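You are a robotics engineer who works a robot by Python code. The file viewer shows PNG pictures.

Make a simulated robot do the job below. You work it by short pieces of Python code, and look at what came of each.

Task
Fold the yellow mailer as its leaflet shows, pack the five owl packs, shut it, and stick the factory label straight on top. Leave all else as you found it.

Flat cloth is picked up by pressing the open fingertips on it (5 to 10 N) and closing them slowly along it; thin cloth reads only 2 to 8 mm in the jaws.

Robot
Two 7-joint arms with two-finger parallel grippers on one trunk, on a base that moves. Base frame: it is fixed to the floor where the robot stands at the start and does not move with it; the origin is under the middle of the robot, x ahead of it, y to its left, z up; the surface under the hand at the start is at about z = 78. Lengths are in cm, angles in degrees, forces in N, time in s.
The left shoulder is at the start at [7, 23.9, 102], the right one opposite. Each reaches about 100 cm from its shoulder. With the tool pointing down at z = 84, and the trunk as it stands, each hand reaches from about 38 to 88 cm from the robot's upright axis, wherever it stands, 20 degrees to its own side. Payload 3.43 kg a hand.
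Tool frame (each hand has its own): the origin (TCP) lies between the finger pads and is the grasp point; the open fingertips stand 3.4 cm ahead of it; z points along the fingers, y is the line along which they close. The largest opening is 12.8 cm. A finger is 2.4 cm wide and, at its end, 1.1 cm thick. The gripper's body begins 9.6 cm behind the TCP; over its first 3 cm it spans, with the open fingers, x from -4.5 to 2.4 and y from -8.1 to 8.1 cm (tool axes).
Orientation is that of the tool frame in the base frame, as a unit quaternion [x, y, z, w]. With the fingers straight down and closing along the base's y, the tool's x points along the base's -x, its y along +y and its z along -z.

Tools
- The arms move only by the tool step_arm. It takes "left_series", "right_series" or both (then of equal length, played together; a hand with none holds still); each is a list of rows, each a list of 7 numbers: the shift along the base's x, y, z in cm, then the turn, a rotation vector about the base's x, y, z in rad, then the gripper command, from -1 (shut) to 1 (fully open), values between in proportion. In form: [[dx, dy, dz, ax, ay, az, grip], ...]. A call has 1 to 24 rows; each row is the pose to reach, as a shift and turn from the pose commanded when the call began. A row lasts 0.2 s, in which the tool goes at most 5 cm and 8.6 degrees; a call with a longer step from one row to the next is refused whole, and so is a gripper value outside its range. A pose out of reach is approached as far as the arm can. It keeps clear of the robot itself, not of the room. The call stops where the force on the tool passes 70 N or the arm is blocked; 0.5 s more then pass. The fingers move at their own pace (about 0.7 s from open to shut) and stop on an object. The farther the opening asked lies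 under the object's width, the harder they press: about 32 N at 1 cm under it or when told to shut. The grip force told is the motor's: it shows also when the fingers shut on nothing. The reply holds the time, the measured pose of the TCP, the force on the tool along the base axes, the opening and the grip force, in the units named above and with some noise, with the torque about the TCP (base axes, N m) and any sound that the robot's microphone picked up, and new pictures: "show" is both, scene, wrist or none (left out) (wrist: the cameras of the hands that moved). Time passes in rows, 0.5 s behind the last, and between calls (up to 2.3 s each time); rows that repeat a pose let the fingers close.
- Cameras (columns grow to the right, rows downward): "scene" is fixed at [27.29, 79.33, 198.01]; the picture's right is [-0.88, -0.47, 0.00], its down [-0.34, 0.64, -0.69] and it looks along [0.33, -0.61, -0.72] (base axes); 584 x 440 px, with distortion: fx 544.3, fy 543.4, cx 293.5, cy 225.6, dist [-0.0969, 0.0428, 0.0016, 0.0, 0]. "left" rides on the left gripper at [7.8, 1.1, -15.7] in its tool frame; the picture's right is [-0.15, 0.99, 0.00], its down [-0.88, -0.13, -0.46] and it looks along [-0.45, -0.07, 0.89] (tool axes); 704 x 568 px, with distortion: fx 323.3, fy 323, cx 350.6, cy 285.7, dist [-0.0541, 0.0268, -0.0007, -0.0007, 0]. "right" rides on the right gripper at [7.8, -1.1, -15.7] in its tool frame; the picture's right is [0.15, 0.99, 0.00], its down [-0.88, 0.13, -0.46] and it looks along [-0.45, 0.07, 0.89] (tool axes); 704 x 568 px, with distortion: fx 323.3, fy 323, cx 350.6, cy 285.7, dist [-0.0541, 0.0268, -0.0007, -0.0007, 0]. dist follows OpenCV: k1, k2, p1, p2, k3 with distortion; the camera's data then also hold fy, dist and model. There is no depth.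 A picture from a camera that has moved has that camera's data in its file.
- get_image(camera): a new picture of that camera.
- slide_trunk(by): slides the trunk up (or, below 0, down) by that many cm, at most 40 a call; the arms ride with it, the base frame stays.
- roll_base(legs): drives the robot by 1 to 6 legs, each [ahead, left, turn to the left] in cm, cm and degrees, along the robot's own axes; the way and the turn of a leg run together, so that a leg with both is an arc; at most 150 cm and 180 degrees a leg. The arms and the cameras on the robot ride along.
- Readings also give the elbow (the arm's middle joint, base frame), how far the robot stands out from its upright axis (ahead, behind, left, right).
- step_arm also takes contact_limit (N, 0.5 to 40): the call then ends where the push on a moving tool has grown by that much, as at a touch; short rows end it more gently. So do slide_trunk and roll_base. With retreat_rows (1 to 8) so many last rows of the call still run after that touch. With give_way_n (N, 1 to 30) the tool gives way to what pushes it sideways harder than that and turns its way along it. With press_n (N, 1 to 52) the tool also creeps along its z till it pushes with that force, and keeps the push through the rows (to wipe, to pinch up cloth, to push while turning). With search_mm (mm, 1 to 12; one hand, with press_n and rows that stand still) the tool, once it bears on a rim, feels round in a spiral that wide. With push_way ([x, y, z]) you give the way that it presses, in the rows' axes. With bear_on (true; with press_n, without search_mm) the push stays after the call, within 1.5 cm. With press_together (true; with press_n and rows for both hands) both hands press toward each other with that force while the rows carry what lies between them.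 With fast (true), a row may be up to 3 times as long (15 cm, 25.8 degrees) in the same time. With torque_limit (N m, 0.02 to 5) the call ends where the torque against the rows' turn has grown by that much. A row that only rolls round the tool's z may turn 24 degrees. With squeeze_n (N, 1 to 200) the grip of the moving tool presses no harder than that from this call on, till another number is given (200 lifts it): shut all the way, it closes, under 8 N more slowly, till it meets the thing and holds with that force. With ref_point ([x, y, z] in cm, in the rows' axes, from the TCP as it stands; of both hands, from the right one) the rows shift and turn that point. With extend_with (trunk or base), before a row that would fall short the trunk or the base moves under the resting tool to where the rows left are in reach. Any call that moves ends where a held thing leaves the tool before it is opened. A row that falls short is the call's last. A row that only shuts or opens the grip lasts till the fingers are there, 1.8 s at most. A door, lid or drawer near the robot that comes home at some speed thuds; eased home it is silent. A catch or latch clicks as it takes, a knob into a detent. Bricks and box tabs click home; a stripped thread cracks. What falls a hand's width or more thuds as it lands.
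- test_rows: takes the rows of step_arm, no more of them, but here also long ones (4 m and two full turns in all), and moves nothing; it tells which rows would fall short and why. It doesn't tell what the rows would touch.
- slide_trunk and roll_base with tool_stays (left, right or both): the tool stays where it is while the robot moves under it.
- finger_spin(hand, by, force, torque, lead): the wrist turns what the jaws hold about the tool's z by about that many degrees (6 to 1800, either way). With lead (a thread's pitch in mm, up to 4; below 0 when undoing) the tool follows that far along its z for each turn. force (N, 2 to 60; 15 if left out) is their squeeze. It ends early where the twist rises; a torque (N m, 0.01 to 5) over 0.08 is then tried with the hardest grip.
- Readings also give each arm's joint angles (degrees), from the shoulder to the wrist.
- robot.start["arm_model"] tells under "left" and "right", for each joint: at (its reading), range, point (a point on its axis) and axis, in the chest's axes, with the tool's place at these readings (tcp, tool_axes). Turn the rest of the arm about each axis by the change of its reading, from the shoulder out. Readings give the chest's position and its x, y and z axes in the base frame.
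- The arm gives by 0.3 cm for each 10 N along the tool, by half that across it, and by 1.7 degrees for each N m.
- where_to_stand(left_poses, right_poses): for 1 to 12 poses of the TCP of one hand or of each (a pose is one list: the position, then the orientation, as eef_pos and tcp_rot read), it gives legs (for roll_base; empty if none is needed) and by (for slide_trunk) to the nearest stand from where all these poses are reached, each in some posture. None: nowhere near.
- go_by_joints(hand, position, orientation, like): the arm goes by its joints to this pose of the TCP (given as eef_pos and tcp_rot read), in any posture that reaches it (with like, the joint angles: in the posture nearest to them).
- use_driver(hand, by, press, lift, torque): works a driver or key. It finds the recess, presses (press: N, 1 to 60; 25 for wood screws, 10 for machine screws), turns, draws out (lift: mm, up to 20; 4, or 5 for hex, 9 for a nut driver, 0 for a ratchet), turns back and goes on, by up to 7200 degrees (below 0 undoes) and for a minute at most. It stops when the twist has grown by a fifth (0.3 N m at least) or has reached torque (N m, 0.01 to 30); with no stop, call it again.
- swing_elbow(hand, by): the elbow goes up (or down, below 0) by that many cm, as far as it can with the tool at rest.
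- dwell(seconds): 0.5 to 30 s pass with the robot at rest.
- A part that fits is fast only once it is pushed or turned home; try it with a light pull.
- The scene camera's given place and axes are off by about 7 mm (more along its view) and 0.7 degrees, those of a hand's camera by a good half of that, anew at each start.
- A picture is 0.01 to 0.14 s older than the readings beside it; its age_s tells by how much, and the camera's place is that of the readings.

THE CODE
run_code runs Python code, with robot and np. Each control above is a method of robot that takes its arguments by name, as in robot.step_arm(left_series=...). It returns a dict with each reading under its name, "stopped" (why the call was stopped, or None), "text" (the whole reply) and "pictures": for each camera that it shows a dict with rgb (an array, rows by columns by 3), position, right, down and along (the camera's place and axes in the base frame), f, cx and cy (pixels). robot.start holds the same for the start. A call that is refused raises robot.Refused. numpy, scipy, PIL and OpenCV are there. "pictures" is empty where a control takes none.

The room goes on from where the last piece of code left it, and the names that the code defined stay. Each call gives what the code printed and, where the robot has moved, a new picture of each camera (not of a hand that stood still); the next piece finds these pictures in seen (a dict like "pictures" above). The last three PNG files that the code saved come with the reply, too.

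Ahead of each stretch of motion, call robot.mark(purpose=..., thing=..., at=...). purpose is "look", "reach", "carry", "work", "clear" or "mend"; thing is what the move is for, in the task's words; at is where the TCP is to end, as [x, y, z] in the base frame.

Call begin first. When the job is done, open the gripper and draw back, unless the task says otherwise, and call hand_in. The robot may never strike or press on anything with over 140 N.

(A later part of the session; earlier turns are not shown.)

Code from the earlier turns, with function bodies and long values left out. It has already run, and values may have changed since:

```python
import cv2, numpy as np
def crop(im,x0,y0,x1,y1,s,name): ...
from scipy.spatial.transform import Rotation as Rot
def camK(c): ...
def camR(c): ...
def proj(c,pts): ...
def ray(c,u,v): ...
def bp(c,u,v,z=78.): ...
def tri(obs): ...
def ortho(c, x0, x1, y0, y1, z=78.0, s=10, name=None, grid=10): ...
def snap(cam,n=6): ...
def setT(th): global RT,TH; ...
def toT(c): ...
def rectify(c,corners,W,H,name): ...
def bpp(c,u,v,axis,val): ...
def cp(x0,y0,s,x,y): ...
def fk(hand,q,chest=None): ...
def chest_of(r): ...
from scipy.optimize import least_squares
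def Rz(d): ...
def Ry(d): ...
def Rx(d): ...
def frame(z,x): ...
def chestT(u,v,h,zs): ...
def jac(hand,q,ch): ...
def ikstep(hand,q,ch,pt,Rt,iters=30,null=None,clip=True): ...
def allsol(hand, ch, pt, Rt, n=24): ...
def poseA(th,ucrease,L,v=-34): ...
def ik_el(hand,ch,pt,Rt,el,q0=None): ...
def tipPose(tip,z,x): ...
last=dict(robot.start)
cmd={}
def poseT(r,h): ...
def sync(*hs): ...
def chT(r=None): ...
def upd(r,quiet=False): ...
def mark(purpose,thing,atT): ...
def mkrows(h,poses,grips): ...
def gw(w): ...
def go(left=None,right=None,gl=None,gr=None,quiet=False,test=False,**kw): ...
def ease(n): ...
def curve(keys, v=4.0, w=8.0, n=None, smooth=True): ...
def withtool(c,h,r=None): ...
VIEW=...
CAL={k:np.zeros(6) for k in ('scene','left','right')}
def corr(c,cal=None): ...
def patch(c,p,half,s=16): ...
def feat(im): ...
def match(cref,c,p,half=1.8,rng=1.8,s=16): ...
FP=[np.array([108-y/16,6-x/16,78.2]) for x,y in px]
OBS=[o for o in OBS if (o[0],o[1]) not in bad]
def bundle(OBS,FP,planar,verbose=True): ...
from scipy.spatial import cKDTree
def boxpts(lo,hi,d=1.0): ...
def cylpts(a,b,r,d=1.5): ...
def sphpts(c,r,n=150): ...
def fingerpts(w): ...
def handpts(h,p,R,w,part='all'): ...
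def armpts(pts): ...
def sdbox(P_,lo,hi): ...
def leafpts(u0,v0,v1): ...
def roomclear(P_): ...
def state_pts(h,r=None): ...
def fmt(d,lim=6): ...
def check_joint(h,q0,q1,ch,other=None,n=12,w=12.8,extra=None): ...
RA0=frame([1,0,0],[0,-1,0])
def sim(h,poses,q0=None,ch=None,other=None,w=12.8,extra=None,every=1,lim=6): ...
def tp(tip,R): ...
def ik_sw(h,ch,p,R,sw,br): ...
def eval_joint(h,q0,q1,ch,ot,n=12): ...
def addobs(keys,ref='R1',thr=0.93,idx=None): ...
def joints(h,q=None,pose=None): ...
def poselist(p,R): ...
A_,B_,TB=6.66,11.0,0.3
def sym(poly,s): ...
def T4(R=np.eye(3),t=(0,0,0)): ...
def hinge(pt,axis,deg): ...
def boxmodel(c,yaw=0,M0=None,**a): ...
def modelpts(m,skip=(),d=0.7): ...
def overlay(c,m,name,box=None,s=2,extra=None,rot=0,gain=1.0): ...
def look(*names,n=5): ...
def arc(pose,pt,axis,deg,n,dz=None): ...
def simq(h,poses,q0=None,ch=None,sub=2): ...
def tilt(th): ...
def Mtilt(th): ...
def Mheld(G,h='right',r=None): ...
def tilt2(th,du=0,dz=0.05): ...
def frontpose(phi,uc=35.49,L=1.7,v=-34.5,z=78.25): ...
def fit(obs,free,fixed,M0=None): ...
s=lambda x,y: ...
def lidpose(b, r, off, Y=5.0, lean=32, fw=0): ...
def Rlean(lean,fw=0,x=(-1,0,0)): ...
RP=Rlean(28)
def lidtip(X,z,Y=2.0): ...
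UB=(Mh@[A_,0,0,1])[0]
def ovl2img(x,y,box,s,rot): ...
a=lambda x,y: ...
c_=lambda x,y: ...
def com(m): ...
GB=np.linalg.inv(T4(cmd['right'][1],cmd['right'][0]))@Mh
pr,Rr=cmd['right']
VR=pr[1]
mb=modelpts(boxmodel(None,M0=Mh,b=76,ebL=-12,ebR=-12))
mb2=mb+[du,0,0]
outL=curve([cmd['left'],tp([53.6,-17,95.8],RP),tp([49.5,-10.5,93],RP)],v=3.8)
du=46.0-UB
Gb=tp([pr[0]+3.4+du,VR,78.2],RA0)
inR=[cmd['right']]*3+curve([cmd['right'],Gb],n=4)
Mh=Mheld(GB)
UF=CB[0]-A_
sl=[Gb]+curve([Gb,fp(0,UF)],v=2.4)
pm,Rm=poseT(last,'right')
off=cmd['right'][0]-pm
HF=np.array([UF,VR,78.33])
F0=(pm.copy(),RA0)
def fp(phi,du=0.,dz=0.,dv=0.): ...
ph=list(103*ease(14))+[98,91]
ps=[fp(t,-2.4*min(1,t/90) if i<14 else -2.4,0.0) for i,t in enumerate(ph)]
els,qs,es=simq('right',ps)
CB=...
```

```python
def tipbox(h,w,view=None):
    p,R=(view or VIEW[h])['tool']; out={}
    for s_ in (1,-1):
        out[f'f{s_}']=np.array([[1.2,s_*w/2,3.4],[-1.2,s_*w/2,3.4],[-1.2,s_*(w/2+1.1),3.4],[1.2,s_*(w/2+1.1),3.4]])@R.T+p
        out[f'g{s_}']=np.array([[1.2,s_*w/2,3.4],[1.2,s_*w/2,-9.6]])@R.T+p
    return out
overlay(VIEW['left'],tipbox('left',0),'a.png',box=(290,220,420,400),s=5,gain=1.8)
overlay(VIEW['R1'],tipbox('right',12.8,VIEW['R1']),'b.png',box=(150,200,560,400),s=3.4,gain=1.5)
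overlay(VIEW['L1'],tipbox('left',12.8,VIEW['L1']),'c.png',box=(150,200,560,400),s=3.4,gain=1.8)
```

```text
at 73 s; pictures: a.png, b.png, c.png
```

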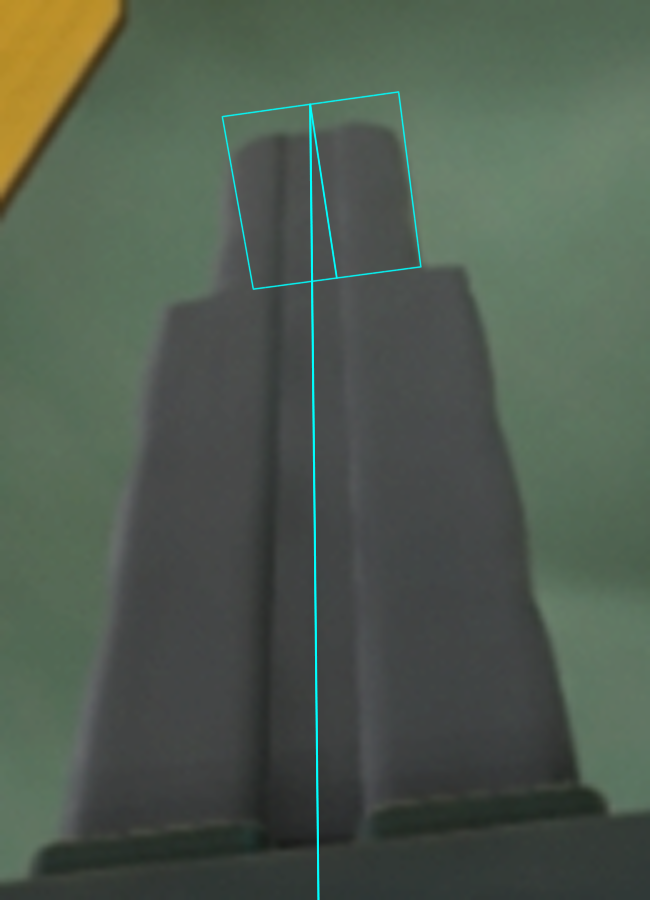

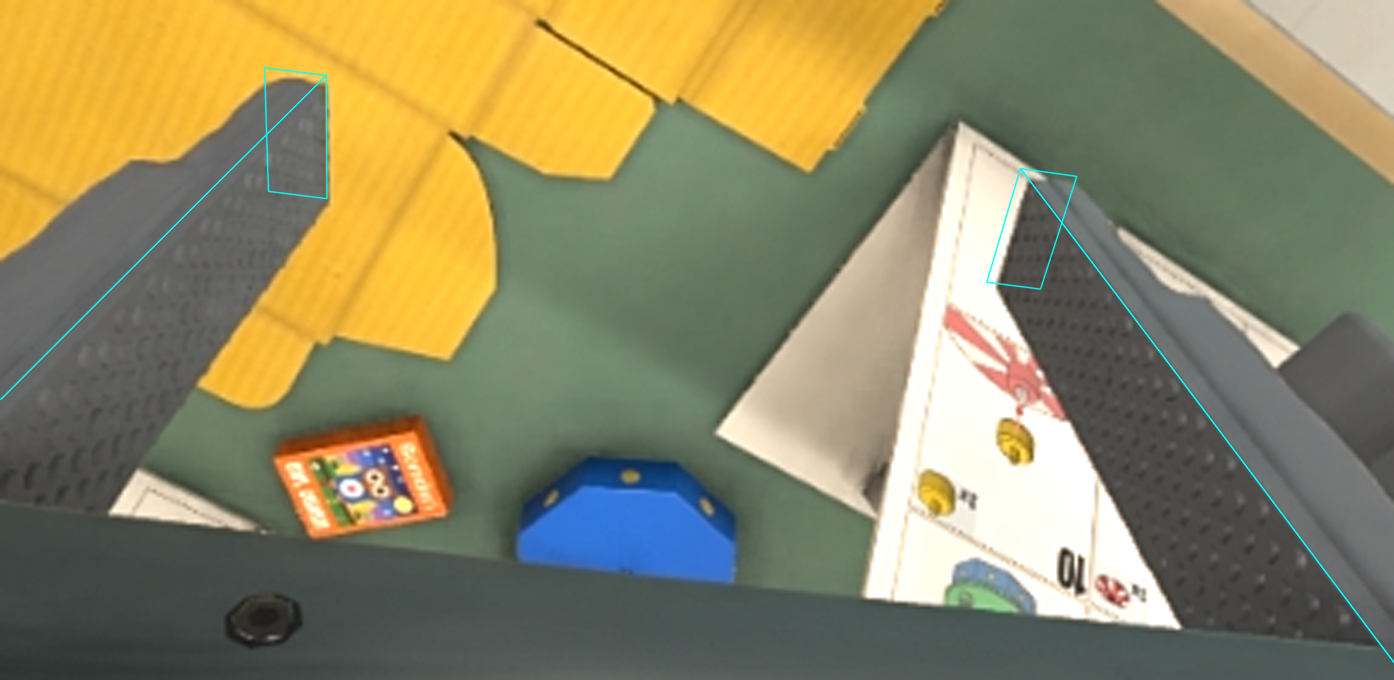

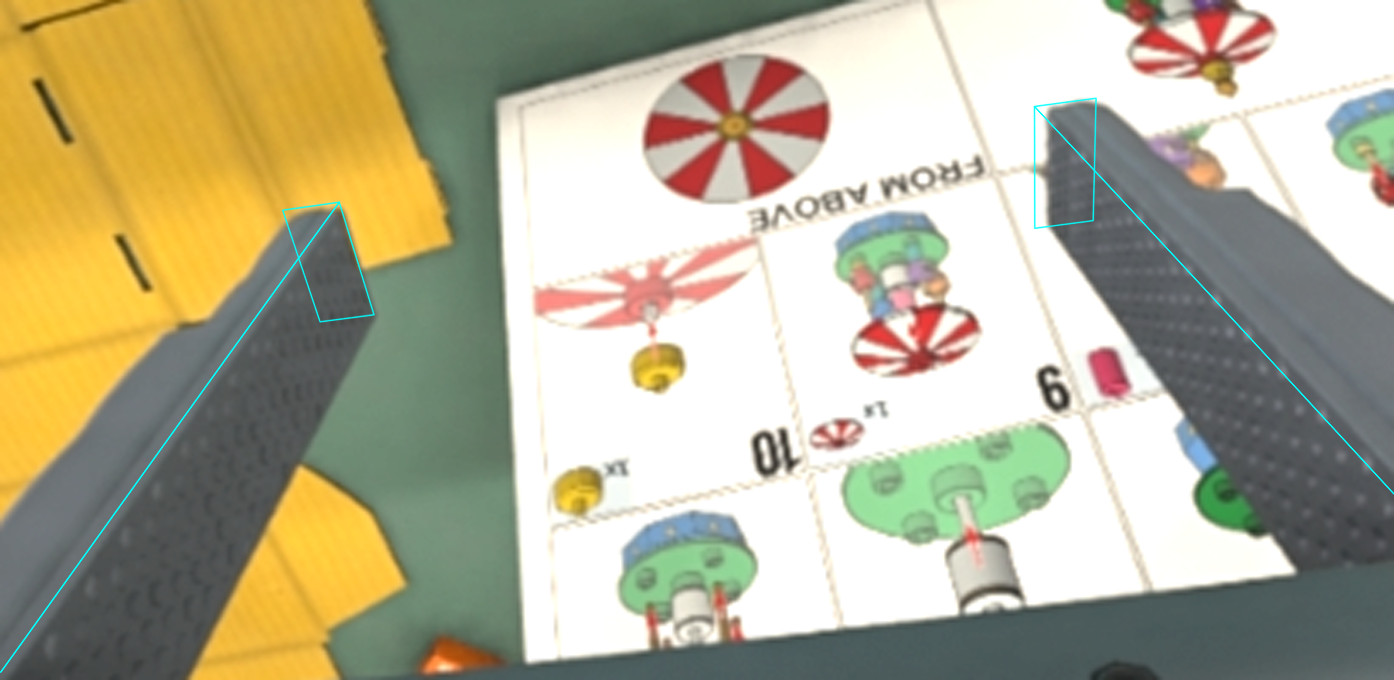

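```python
for k,v in VIEW.items():
    if 'tool' in v:
        p,R=v['tool']; print(k,R.T@(v['position']-p),np.round(R.T@v['along'],3),np.round(R.T@v['right'],3))
for i in range(4):
    c=robot.get_image(camera='left')['pictures']['left']; print(RT.T@c['position'],np.round(RT.T@c['along'],4),c['age_s'])
print(robot.get_image(camera='left').keys())
```

```text
R0 [  7.91  -0.92 -15.55] [-0.45  0.07  0.89] [0.15 0.99 0.  ]
L0 [  7.99   1.2  -15.86] [-0.45 -0.07  0.89] [-0.15  0.99  0.  ]
R1 [  7.9   -1.02 -15.67] [-0.45  0.07  0.89] [ 0.14  0.99 -0.  ]
L1 [  7.99   1.24 -15.58] [-0.45 -0.07  0.89] [-0.14  0.99  0.  ]
R2 [  7.72  -1.11 -15.59] [-0.45  0.07  0.89] [0.15 0.99 0.  ]
L2 [  7.88   1.13 -15.66] [-0.45 -0.07  0.89] [-0.15  0.99 -0.  ]
R3 [  7.8   -1.16 -15.69] [-0.45  0.07  0.89] [ 0.15  0.99 -0.  ]
L3 [  7.88   1.24 -15.77] [-0.45 -0.06  0.89] [-0.14  0.99 -0.  ]
right [  7.69  -1.15 -15.56] [-0.45  0.07  0.89] [ 0.15  0.99 -0.  ]
left [  7.81   1.1  -15.72] [-0.45 -0.07  0.89] [-0.14  0.99 -0.  ]
R4 [  7.92  -1.18 -15.64] [-0.45  0.07  0.89] [ 0.14  0.99 -0.  ]
Rtop [  7.78  -1.2  -15.58] [-0.45  0.07  0.89] [ 0.14  0.99 -0.  ]
[ 41.71  -0.51 109.32] [ 0.45 -0.48 -0.75] 0.05
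[ 41.71  -0.51 109.32] [ 0.45 -0.48 -0.75] 0.05
[ 41.71  -0.51 109.32] [ 0.45 -0.48 -0.75] 0.05
[ 41.71  -0.51 109.32] [ 0.45 -0.48 -0.75] 0.05
dict_keys(['stopped', 'text', 'taken', 'pictures'])
at 73 s; pictures: none, as the robot has not moved
```

```python
MOUNT={}
for h in ('left','right'):
    vs=[v for v in VIEW.values() if v['name']==h]
    t=np.mean([v['tool'][1].T@(v['position']-v['tool'][0]) for v in vs],0)
    Rm=Rot.from_matrix([v['tool'][1].T@camR(v).T for v in vs]).mean().as_matrix()
    t=0.5*t+0.5*np.array([7.8,1.1 if h=='left' else -1.1,-15.7]); MOUNT[h]=(t,Rm); print(h,t)
def toolfromcam(v):
    t,Rm=MOUNT[v['name']]; U,_,Vt=np.linalg.svd(camR(v).T); R=(U@Vt)@Rm.T; return (v['position']-R@t,R)
for v in VIEW.values():
    if v['name']!='scene': v['tool']=toolfromcam(v)
def look(*names,n=4):
    for h in names:
        v=withtool(snap(h,n),h); VIEW[h]=v
        if h!='scene': v['tool']=toolfromcam(v)
f_=lambda x,y: cp(150,200,3.4,x,y)
TIPOBS=[('R1',[1.2,-6.4,3.4],f_(326,82)),('R1',[-1.2,-6.4,3.4],f_(327,203)),('R1',[1.2,6.4,3.4],f_(1030,177)),('R1',[-1.2,6.4,3.4],f_(998,290)),
('L1',[1.2,-6.39,3.4],f_(338,207)),('L1',[-1.2,-6.39,3.4],f_(374,316)),('L1',[1.2,6.39,3.4],f_(1050,107)),('L1',[-1.2,6.39,3.4],f_(1050,224))]
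g_=lambda x,y: ovl2img(x,y,(340,0,580,400),4,-1)
for i,uv in ((0,g_(404,210)),(1,g_(286,237)),(2,g_(1037,357)),(3,g_(1018,424))): OBS.append(('R4',i,np.array(uv)))
def bundle2():
    names=['scene','left','right']; keys=sorted({o[0] for o in OBS if VIEW[o[0]]['name']!='scene'})
    n=len(FP); FPa=np.array(FP); pl=np.array([i not in (12,20) for i in range(n)]); byv={}
    for k,i,uv in OBS: byv.setdefault(k,([],[])); byv[k][0].append(i); byv[k][1].append(uv)
    def f(x):
        cal={nm:x[6*j:6*j+6] for j,nm in enumerate(names)}; pts=x[19:19+3*n].reshape(n,3); e=x[19+3*n:].reshape(-1,6); res=[]
        for k,(ii,uv) in byv.items():
            cc=dict(cal)
            if k in keys: cc[VIEW[k]['name']]=cal[VIEW[k]['name']]+e[keys.index(k)]
            res.append(((proj(corr(VIEW[k],cc),pts[ii])-np.array(uv))/0.4).ravel())
        for k,pt,uv in TIPOBS:
            p,R=VIEW[k]['tool']; res.append((proj(corr(VIEW[k],cal),p+R@np.array(pt))[0]-uv)/1.5)
        res+=[cal['scene']/[.5,.5,1,.45,.45,.45],cal['left']/[.25,.25,.4,.27,.27,.27],cal['right']/[.25,.25,.4,.27,.27,.27],[(x[18]-78.3)/0.06],(pts[pl,2]-x[18])/0.03,((pts-FPa)/5).ravel(),(e/[.06,.06,.06,.08,.08,.08]).ravel()]
        return np.concatenate(res)
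    r=least_squares(f,np.r_[np.concatenate([CAL[k] for k in names]),78.3,FPa.ravel(),np.zeros(6*len(keys))],loss='soft_l1')
    cal={nm:r.x[6*j:6*j+6] for j,nm in enumerate(names)}; print(cal,r.x[18],r.cost,r.x[19:31].reshape(4,3).mean(0)); return cal
CAL.update(bundle2())
def slotfit(obs,M0,**kw):
    def f(x):
        M=T4(Rz(x[2]),[x[0],x[1],x[3]]); return np.concatenate([proj(corr(VIEW[v]),(M@[X,Y,0,1])[:3])[0]-np.array(uv) for v,X,Y,uv in obs]+[[(x[3]-78.33)/0.05]])
    r=least_squares(f,[M0[0],M0[1],0,78.33]); print('box',r.x,'res',np.round(r.fun,1)); return r.x
a2=lambda x,y: cp(0,0,2,x,y)
ol=[('left',3.52,10.19,c_(770,570)),('left',-3.52,10.19,c_(799,741)),('left',3.52,-10.19,c_(1026,518)),('left',-3.52,-10.19,c_(1068,644))]
orr=[('right',3.52,-10.19,a2(384,243)),('right',-3.52,-10.19,a2(623,277))]
slotfit(ol,CB); slotfit(orr,CB); x=slotfit(ol+orr,CB); print(VIEW['right']['tool'][0],VIEW['right']['tool'][1][:,2])
```

```text
left [  7.85   1.14 -15.71]
right [  7.81  -1.1  -15.66]
{'scene': array([ 0.17, -0.15,  0.37,  0.01,  0.28, -0.  ]), 'left': array([-0.26, -0.19,  0.33, -0.04, -0.05, -0.06]), 'right': array([ 0.08,  0.17,  0.12, -0.35, -0.05,  0.19])} 78.2575042399107 21.562247110134173 [ 48.89 -31.06  78.26]
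box [ 36.9  -30.95  -0.04  78.35] res [-0.2 -0.4 -0.3  0.5  0.4 -0.9  0.6  0.4  0.3]
box [ 37.08 -30.61   0.36  78.32] res [-0.5  0.   0.5  0.  -0.2]
box [ 37.   -30.68   0.35  78.44] res [ 1.8 -0.5  1.3  0.   1.6  0.3  1.7  1.6  0.  -1.1  1.9 -0.9  2.2]
[ 30.57 -34.52  83.64] [-0.01  0.   -1.  ]
at 73 s; pictures: none, as the robot has not moved
```

```python
CB=np.array([37.0,-30.85,78.33]); YAW=0.1
m,d=fit([('left','lid',2,c_(982,223)),('left','dL',4,c_(835,266)),('left','ebL',3,c_(671,441)),('left','ebL',4,c_(740,432)),('left','back',2,c_(805,437))],{'b':70,'l':0,'ebL':-10},{'u':CB[0],'v':CB[1],'yaw':YAW})
def W(X,Y,z): return CB+Rz(YAW)@np.array([X,Y,z],float)
FP0=fingerpts(0); FP0=FP0[FP0[:,2]>-5]
def earpose(side,wall,eps,ang,Rh,s=4.8,ztip=2.4,gap=0.0):
    # side +1 left / -1 right; wall 'b' or 'f'; ang = wall angle
    sx=1 if wall=='b' else -1; a=np.radians(ang); e=np.radians(eps)
    eh=np.array([sx*np.cos(a),0,np.sin(a)]); en=np.array([-sx*np.sin(a),0,np.cos(a)]); ey=np.array([0,side,0.])
    dd=np.cos(e)*ey+np.sin(e)*en; mm=np.sin(e)*ey-np.cos(e)*en; o=np.array([sx*A_,side*10.5,0])
    F=(FP0-[0,0,3.4])@Rh.T; off=1.5
    for it in range(4):
        base=o+s*dd+off*mm; h=(ztip-base[2])/eh[2]; tip=base+h*eh; Q=F+tip-o
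        S,Hh,Mm=Q@dd,Q@eh,Q@mm; ins=(S>0)&(S<6.2)&(Hh>0.39)&(Hh<np.interp(S,[0,3.7,6.2],[6.09,5.79,4.49]))
        off+=0.25+gap-Mm[ins].min()
    return tp(W(*tip),Rz(YAW)@Rh)
def bflex(e): return np.interp(e,[-12,20,60,100,165],[69,73,72,66,58])
eps=[-12,10,35,60,85,110,135,152,165]
earB=[earpose(1,'b',e,bflex(e),RP,ztip=2.9) for e in eps]
Rp=state_pts('right'); Rt_=cKDTree(Rp)
for e,(p,R) in zip(eps,earB):
    mm=boxmodel(CB,YAW,b=bflex(e),f=90,ebL=e); A=handpts('left',p,R,0)
    print(e,p+3.4*R[:,2]-CB,fmt(roomclear(A),5),'R',Rt_.query(A)[0].min().round(1),{k:cKDTree(modelpts({k:mm[k]},d=.4)).query(A)[0].min().round(1) for k in ('dL','lid','tuck','back','efL','front')})
earF=[earpose(1,'f',e,90,RP) for e in [0]+eps[1:]]
for e,(p,R) in zip([0]+eps[1:],earF):
    mm=boxmodel(CB,YAW,b=68,f=90,ebL=78,efL=e); A=handpts('left',p,R,0)
    print(e,p+3.4*R[:,2]-CB,fmt(roomclear(A),5),'R',Rt_.query(A)[0].min().round(1),{k:cKDTree(modelpts({k:mm[k]},d=.4)).query(A)[0].min().round(1) for k in ('dL','lid','ebL','front')})
```

```text
{'b': 69.87, 'l': -3.29, 'ebL': -12.69} res [-0.1  0.2 -1.   0.5  0.2 -0.1  3.6 -0.4 -1.9 -0.3]
-12 [10.87 14.81  2.9 ] {'table': 2.7, 'owlleaf': 3.0} R 14.6 {'dL': np.float64(1.7), 'lid': np.float64(4.0), 'tuck': np.float64(4.4), 'back': np.float64(3.7), 'efL': np.float64(16.4), 'front': np.float64(16.7)}
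10 [ 8.82 15.6   2.9 ] {'table': 2.7, 'owlleaf': 4.7} R 14.6 {'dL': np.float64(1.9), 'lid': np.float64(4.8), 'tuck': np.float64(5.2), 'back': np.float64(4.1), 'efL': np.float64(14.3), 'front': np.float64(14.9)}
35 [ 6.29 15.53  2.9 ] {'table': 2.7} R 13.9 {'dL': np.float64(1.9), 'lid': np.float64(4.9), 'tuck': np.float64(5.4), 'back': np.float64(4.1), 'efL': np.float64(11.8), 'front': np.float64(12.5)}
60 [ 4.12 14.42  2.9 ] {'table': 2.7} R 12.6 {'dL': np.float64(3.4), 'lid': np.float64(5.2), 'tuck': np.float64(5.7), 'back': np.float64(3.7), 'efL': np.float64(9.6), 'front': np.float64(10.0)}
85 [ 2.77 12.25  2.9 ] {'table': 2.7} R 10.5 {'dL': np.float64(5.3), 'lid': np.float64(5.5), 'tuck': np.float64(6.8), 'back': np.float64(3.8), 'efL': np.float64(8.3), 'front': np.float64(8.3)}
110 [ 2.47 10.23  2.9 ] {'table': 2.7} R 8.5 {'dL': np.float64(5.8), 'lid': np.float64(5.7), 'tuck': np.float64(7.9), 'back': np.float64(3.8), 'efL': np.float64(7.9), 'front': np.float64(7.9)}
135 [3.14 8.18 2.9 ] {'table': 2.7} R 6.4 {'dL': np.float64(5.5), 'lid': np.float64(5.3), 'tuck': np.float64(8.1), 'back': np.float64(3.2), 'efL': np.float64(8.6), 'front': np.float64(8.6)}
152 [4.31 6.92 2.9 ] {'table': 2.7} R 5.2 {'dL': np.float64(4.5), 'lid': np.float64(4.3), 'tuck': np.float64(7.6), 'back': np.float64(2.2), 'efL': np.float64(9.8), 'front': np.float64(9.8)}
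165 [5.58 6.2  2.9 ] {'table': 2.7} R 4.6 {'dL': np.float64(3.4), 'lid': np.float64(3.2), 'tuck': np.float64(6.8), 'back': np.float64(1.2), 'efL': np.float64(11.1), 'front': np.float64(11.0)}
0 [-8.14 15.29  2.4 ] {} R 13.5 {'dL': np.float64(15.7), 'lid': np.float64(16.8), 'ebL': np.float64(8.6), 'front': np.float64(3.8)}
10 [-7.43 15.49  2.4 ] {} R 13.7 {'dL': np.float64(15.1), 'lid': np.float64(16.2), 'ebL': np.float64(8.0), 'front': np.float64(4.0)}
35 [-5.4  15.45  2.4 ] {} R 13.7 {'dL': np.float64(13.2), 'lid': np.float64(14.3), 'ebL': np.float64(6.1), 'front': np.float64(4.0)}
60 [-3.37 14.36  2.4 ] {'table': 4.7} R 12.6 {'dL': np.float64(11.2), 'lid': np.float64(12.0), 'ebL': np.float64(3.8), 'front': np.float64(3.6)}
85 [-2.01 12.23  2.4 ] {'table': 3.6} R 10.5 {'dL': np.float64(9.5), 'lid': np.float64(10.1), 'ebL': np.float64(2.1), 'front': np.float64(3.6)}
110 [-1.63 10.33  2.4 ] {'table': 3.3} R 8.6 {'dL': np.float64(8.8), 'lid': np.float64(9.4), 'ebL': np.float64(1.8), 'front': np.float64(3.8)}
135 [-2.02  8.36  2.4 ] {'table': 3.6} R 6.6 {'dL': np.float64(8.9), 'lid': np.float64(9.8), 'ebL': np.float64(2.6), 'front': np.float64(3.5)}
152 [-2.86  7.09  2.4 ] {'table': 4.3} R 5.3 {'dL': np.float64(9.5), 'lid': np.float64(10.3), 'ebL': np.float64(3.9), 'front': np.float64(2.6)}
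165 [-3.82  6.29  2.4 ] {} R 4.5 {'dL': np.float64(10.3), 'lid': np.float64(11.0), 'ebL': np.float64(5.0), 'front': np.float64(1.6)}
at 73 s; pictures: none, as the robot has not moved
```

```python
sync('left')
pa=curve([cmd['left'],tp(W(12.0,17.2,7.5),RP),tp(W(11.6,15.3,3.3),RP)]+earB[1:],v=2.6)
print(len(pa)); mm=boxmodel(CB,YAW,b=69,l=-3,f=90,ebL=-12)
sim('left',pa[:7],other=Rp,w=0,extra=modelpts(mm,skip=('ebL','oL','base','sL','iL')),lim=6)
if 'every row' in go(left=pa,test=True):
    mark('work','yellow mailer back left ear',pa[-1][0])
    r=go(left=pa,gl=-1)
    look('left','right')
    overlay(VIEW['left'],boxmodel(CB,YAW,b=60,l=-3,f=90,ebL=165),'c.png',box=(100,0,604,400),s=2.5,rot=2)
```

```text
13
0 tip [ 49.4  -11.01  91.68] el [ 45.  35. 120.] q [  49   30  -82  103 -125   57  -94]  {'box': 3.7}
1 tip [ 49.25 -12.03  89.4 ] el [ 44.  34. 119.] q [  48   28  -83  100 -126   56  -95]  {'owlleaf': 5.8, 'box': 2.7}
2 tip [ 49.07 -13.05  87.12] el [ 44.  32. 118.] q [  46   26  -83   96 -127   54  -96]  {'owlleaf': 4.8, 'box': 2.2}
3 tip [ 48.91 -14.09  84.85] el [ 43.  31. 117.] q [  45   24  -84   92 -128   52  -97]  {'owlleaf': 3.9, 'box': 2.1}
4 tip [ 48.77 -15.17  82.59] el [ 43.  29. 116.] q [  44   22  -84   88 -129   49  -99]  {'table': 4.0, 'owlleaf': 2.9, 'box': 1.9}
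5 tip [ 47.19 -15.36  81.31] el [ 42.  29. 115.] q [  42   21  -85   88 -131   49  -97]  {'table': 2.7, 'owlleaf': 3.6, 'box': 2.3}
6 tip [ 44.7  -15.27  81.23] el [ 41.  30. 114.] q [  40   22  -85   92 -135   50  -93]  {'table': 2.7, 'owlleaf': 5.7, 'box': 2.4}
test: every row is in reach
t 76.6 stopped: None {"left joints allow a turn about the tool's z of": [160.0, -160.0], 'stops so far': 1}
  left tip [ 42.56 -24.52  81.19] z [ 0.   -0.48 -0.88] F [0.95 7.64 1.8 ] M [-0.64  0.16  0.13] w 0.01 24.9 el [ 39.68  21.25 113.06] q [  40   10  -85   84 -138   52  -90]
  right tip [ 30.27 -35.08  80.28] z [-0.01 -0.   -1.  ] F [ 0.71 -6.91  1.6 ] M [ 0.1  -0.28 -0.87] w 0.68 32.0 el [ -3.82 -33.76 104.18] q [  -5   16   -9  109   16 -101  -89]
at 77 s; pictures: scene, right, left, c.png
```

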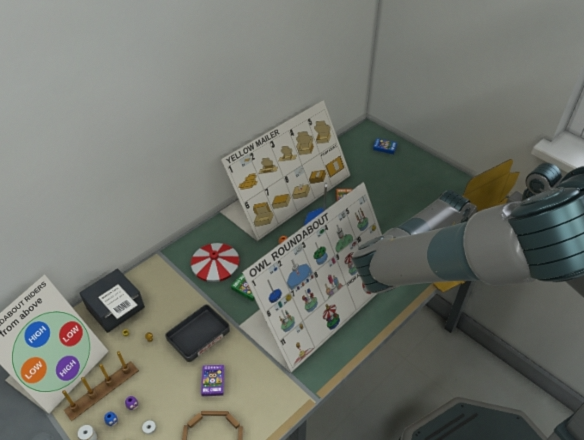

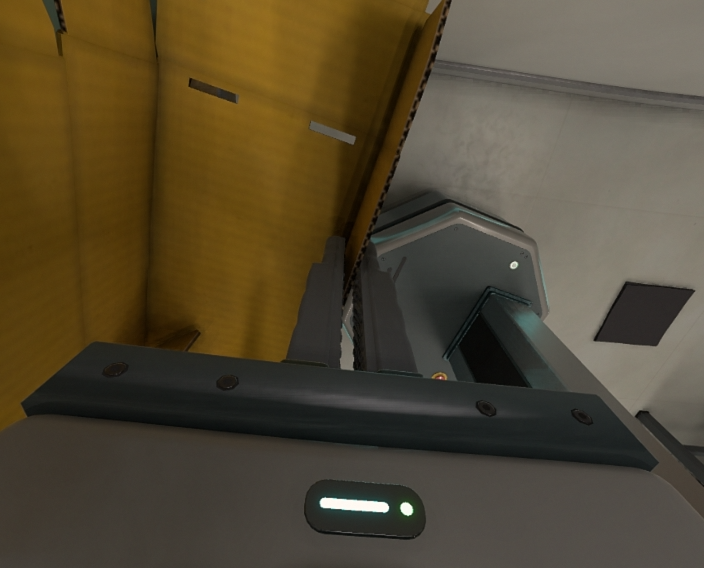

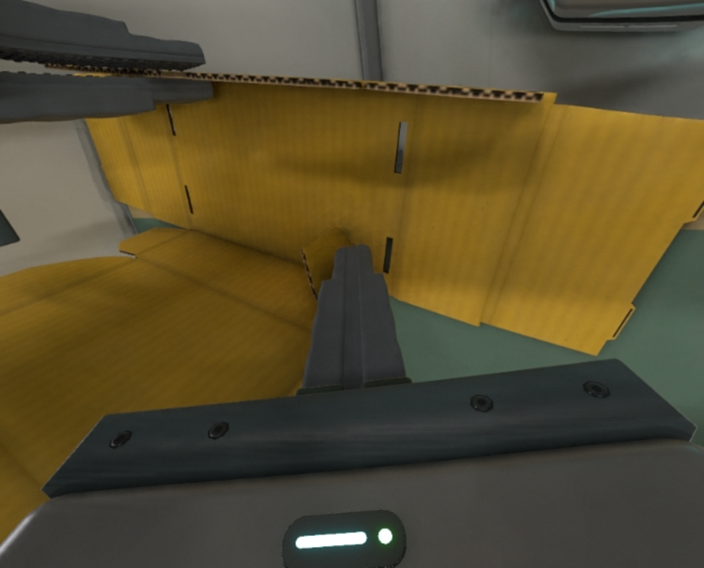

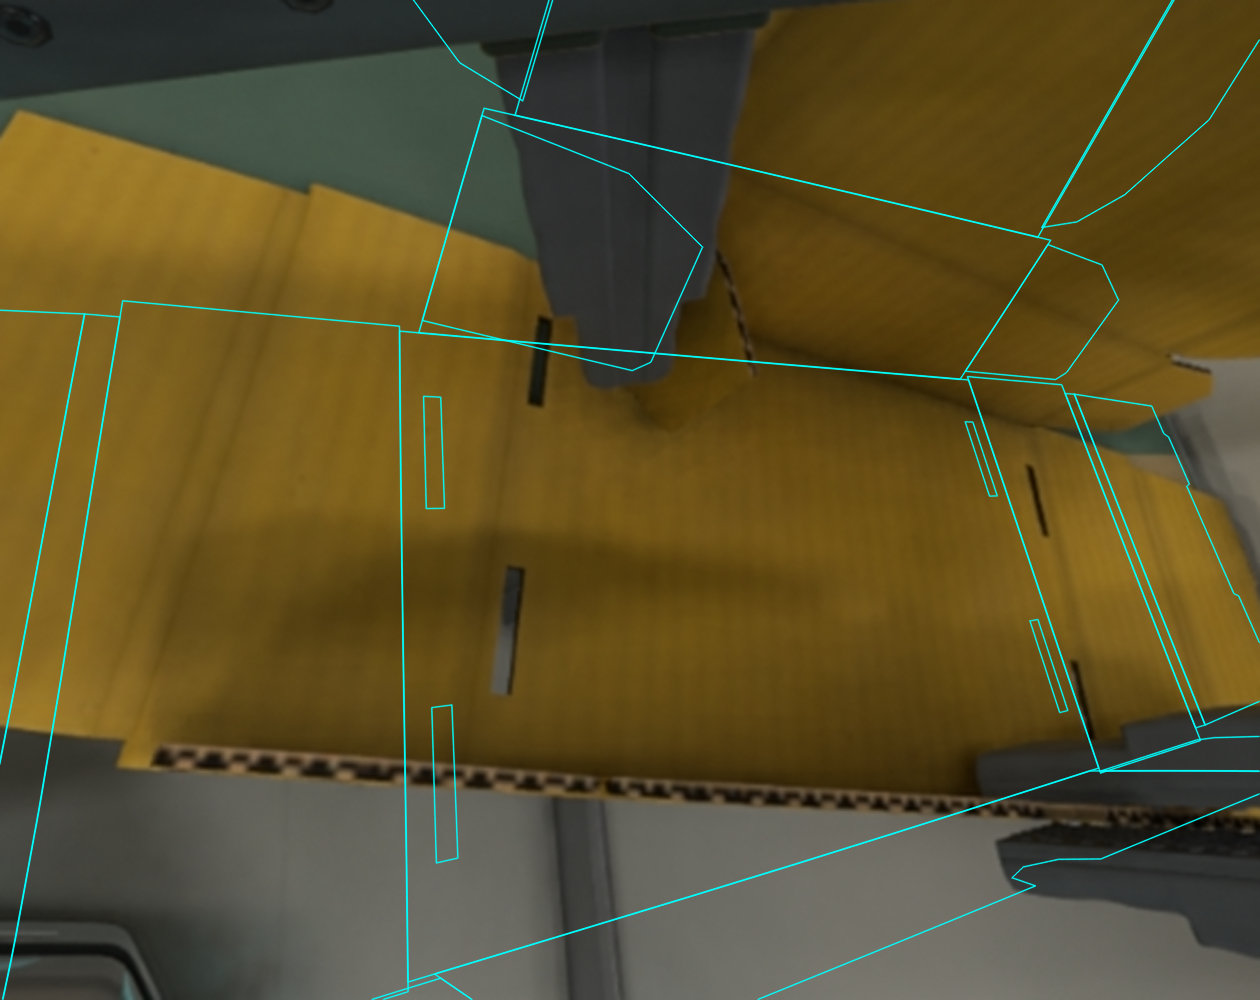

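```python
overlay(VIEW['left'],None,'a.png',box=(200,160,460,360),s=5,rot=2,gain=1.8)
overlay(VIEW['right'],None,'b.png',box=(40,240,340,400),s=4,gain=1.8)
e_=lambda x,y: ovl2img(x,y,(100,0,604,400),2.5,2)
ol=[('left',3.52,10.19,e_(541,361)),('left',-3.52,10.19,e_(508,630)),('left',3.52,-10.19,e_(1038,500))]
orr=[('right',3.52,-10.19,(213.5,90.5)),('right',-3.52,-10.19,(332.5,132))]
x=slotfit(ol+orr,CB)
m,d=fit([('left','ebL',3,e_(753,377)),('left','ebL',4,e_(722,252)),('left','ebL',2,e_(675,430)),('left','back',3,e_(1172,358)),('right','back',3,(60,33)),('right','ebL',3,(199,332))],{'b':60,'ebL':120},{'u':x[0],'v':x[1],'yaw':x[2],'f':90,'ebR':-12})
overlay(VIEW['left'],m,'c.png',box=(100,0,604,400),s=2.5,rot=2)
p,R=VIEW['left']['tool']; print('tip in box',Rz(-x[2])@(p+3.4*R[:,2]-[x[0],x[1],78.33]))
```

```text
box [ 37.56 -32.74 -12.07  78.4 ] res [ 2.8  1.   3.6 -0.5  0.  -0.4 -0.3 -3.5  1.3 -1.3  1.4]
{'b': 92.11, 'ebL': 137.77} res [ -1.1  -1.2  -0.7  -9.9  -1.1   2.4  -3.3  -5.3   9.5  -2.3 -25.   25.8]
tip in box [3.14 8.95 2.84]
at 77 s; pictures: a.png, b.png, c.png
```

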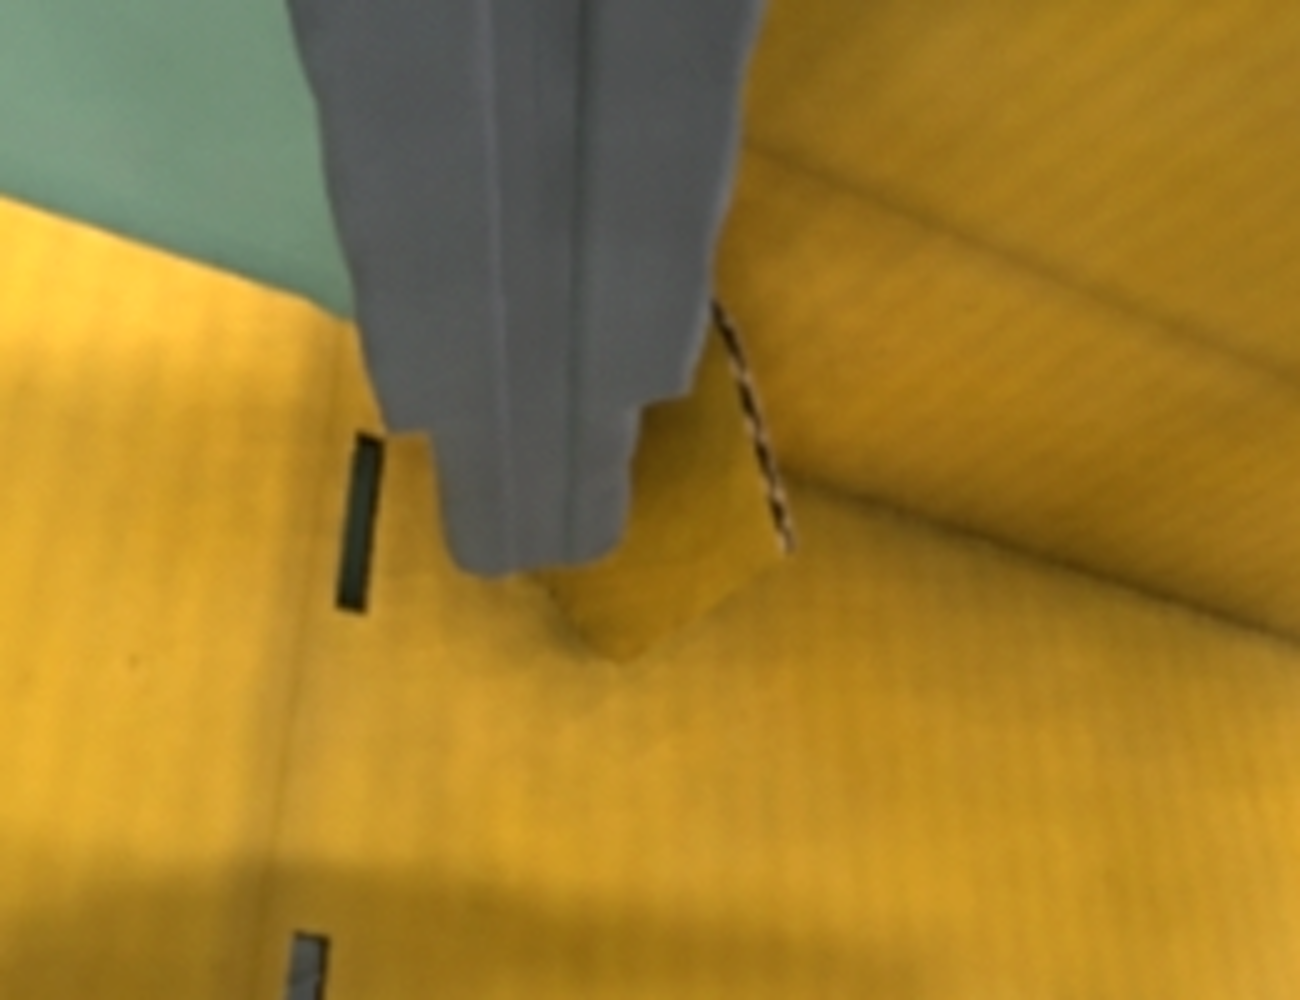

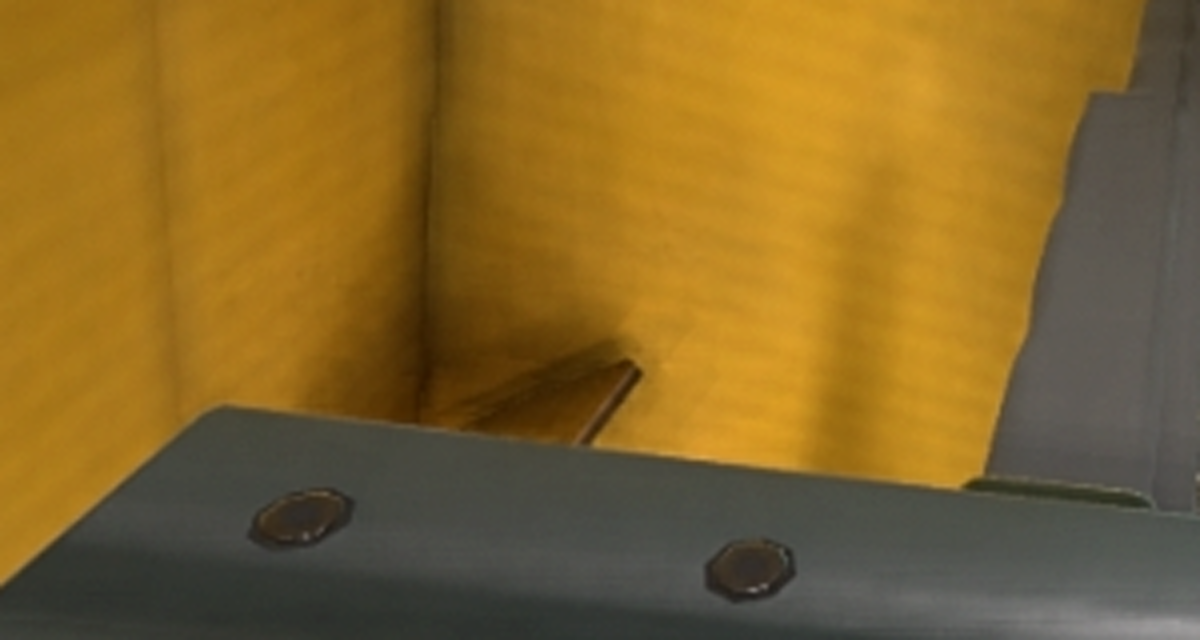

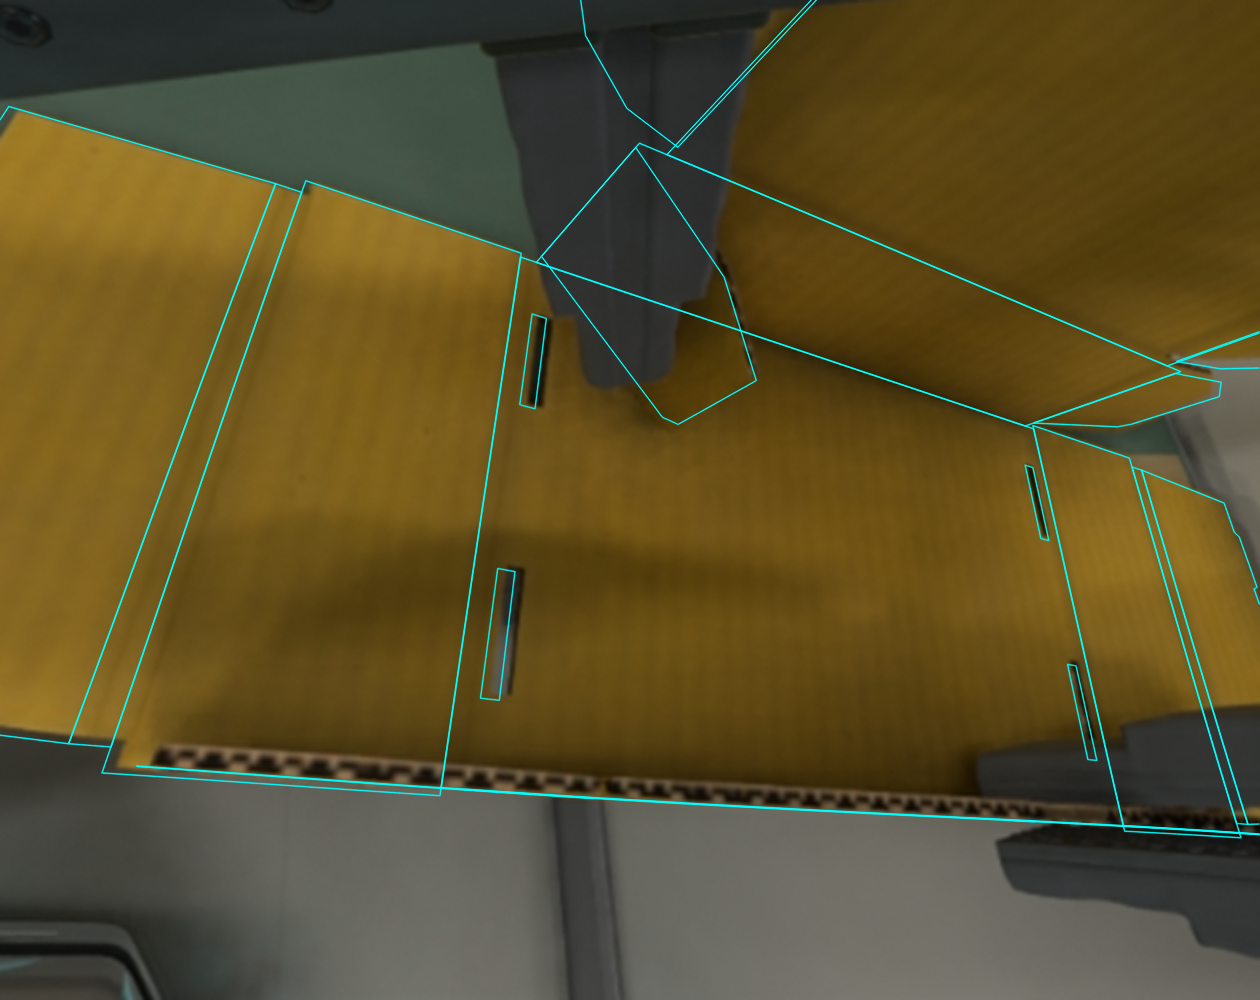

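```python
pa=curve([cmd['left']]+[tp(W(*x),RP) for x in ((3.1,9.0,2.9),(2.2,11.8,2.9),(2.0,14.8,3.1),(0.5,17.8,4.0))],v=2.6)
mark('clear','yellow mailer back left ear',pa[-1][0])
r=go(left=pa,gl=-1)
look('left','right')
overlay(VIEW['left'],boxmodel(CB,YAW,b=72,l=-3,f=90,ebL=72),'c.png',box=(50,0,554,400),s=2.5,rot=2,gain=1.3)
overlay(VIEW['right'],boxmodel(CB,YAW,b=72,l=-3,f=90,ebL=72),'a.png',box=(0,0,500,420),s=2)
```

```text
t 78.5 stopped: None {"left joints allow a turn about the tool's z of": [150.0, -310.0], 'stops so far': 1}
  left tip [ 37.45 -12.99  82.35] z [ 0.   -0.47 -0.88] F [-1.04  0.3  -0.1 ] M [-0.01  0.01 -0.02] w 0.01 24.9 el [ 38.23  32.8  112.65] q [  35   25  -86  104 -146   56  -84]
  right tip [ 30.35 -34.64  80.22] z [-0.02 -0.   -1.  ] F [-0.32 -0.31  1.6 ] M [-0.21 -0.12 -0.07] w 0.25 31.7 el [ -3.27 -34.02 104.12] q [  -5   16  -10  109   15 -102  -90]
at 78 s; pictures: scene, right, left, c.png, a.png
```

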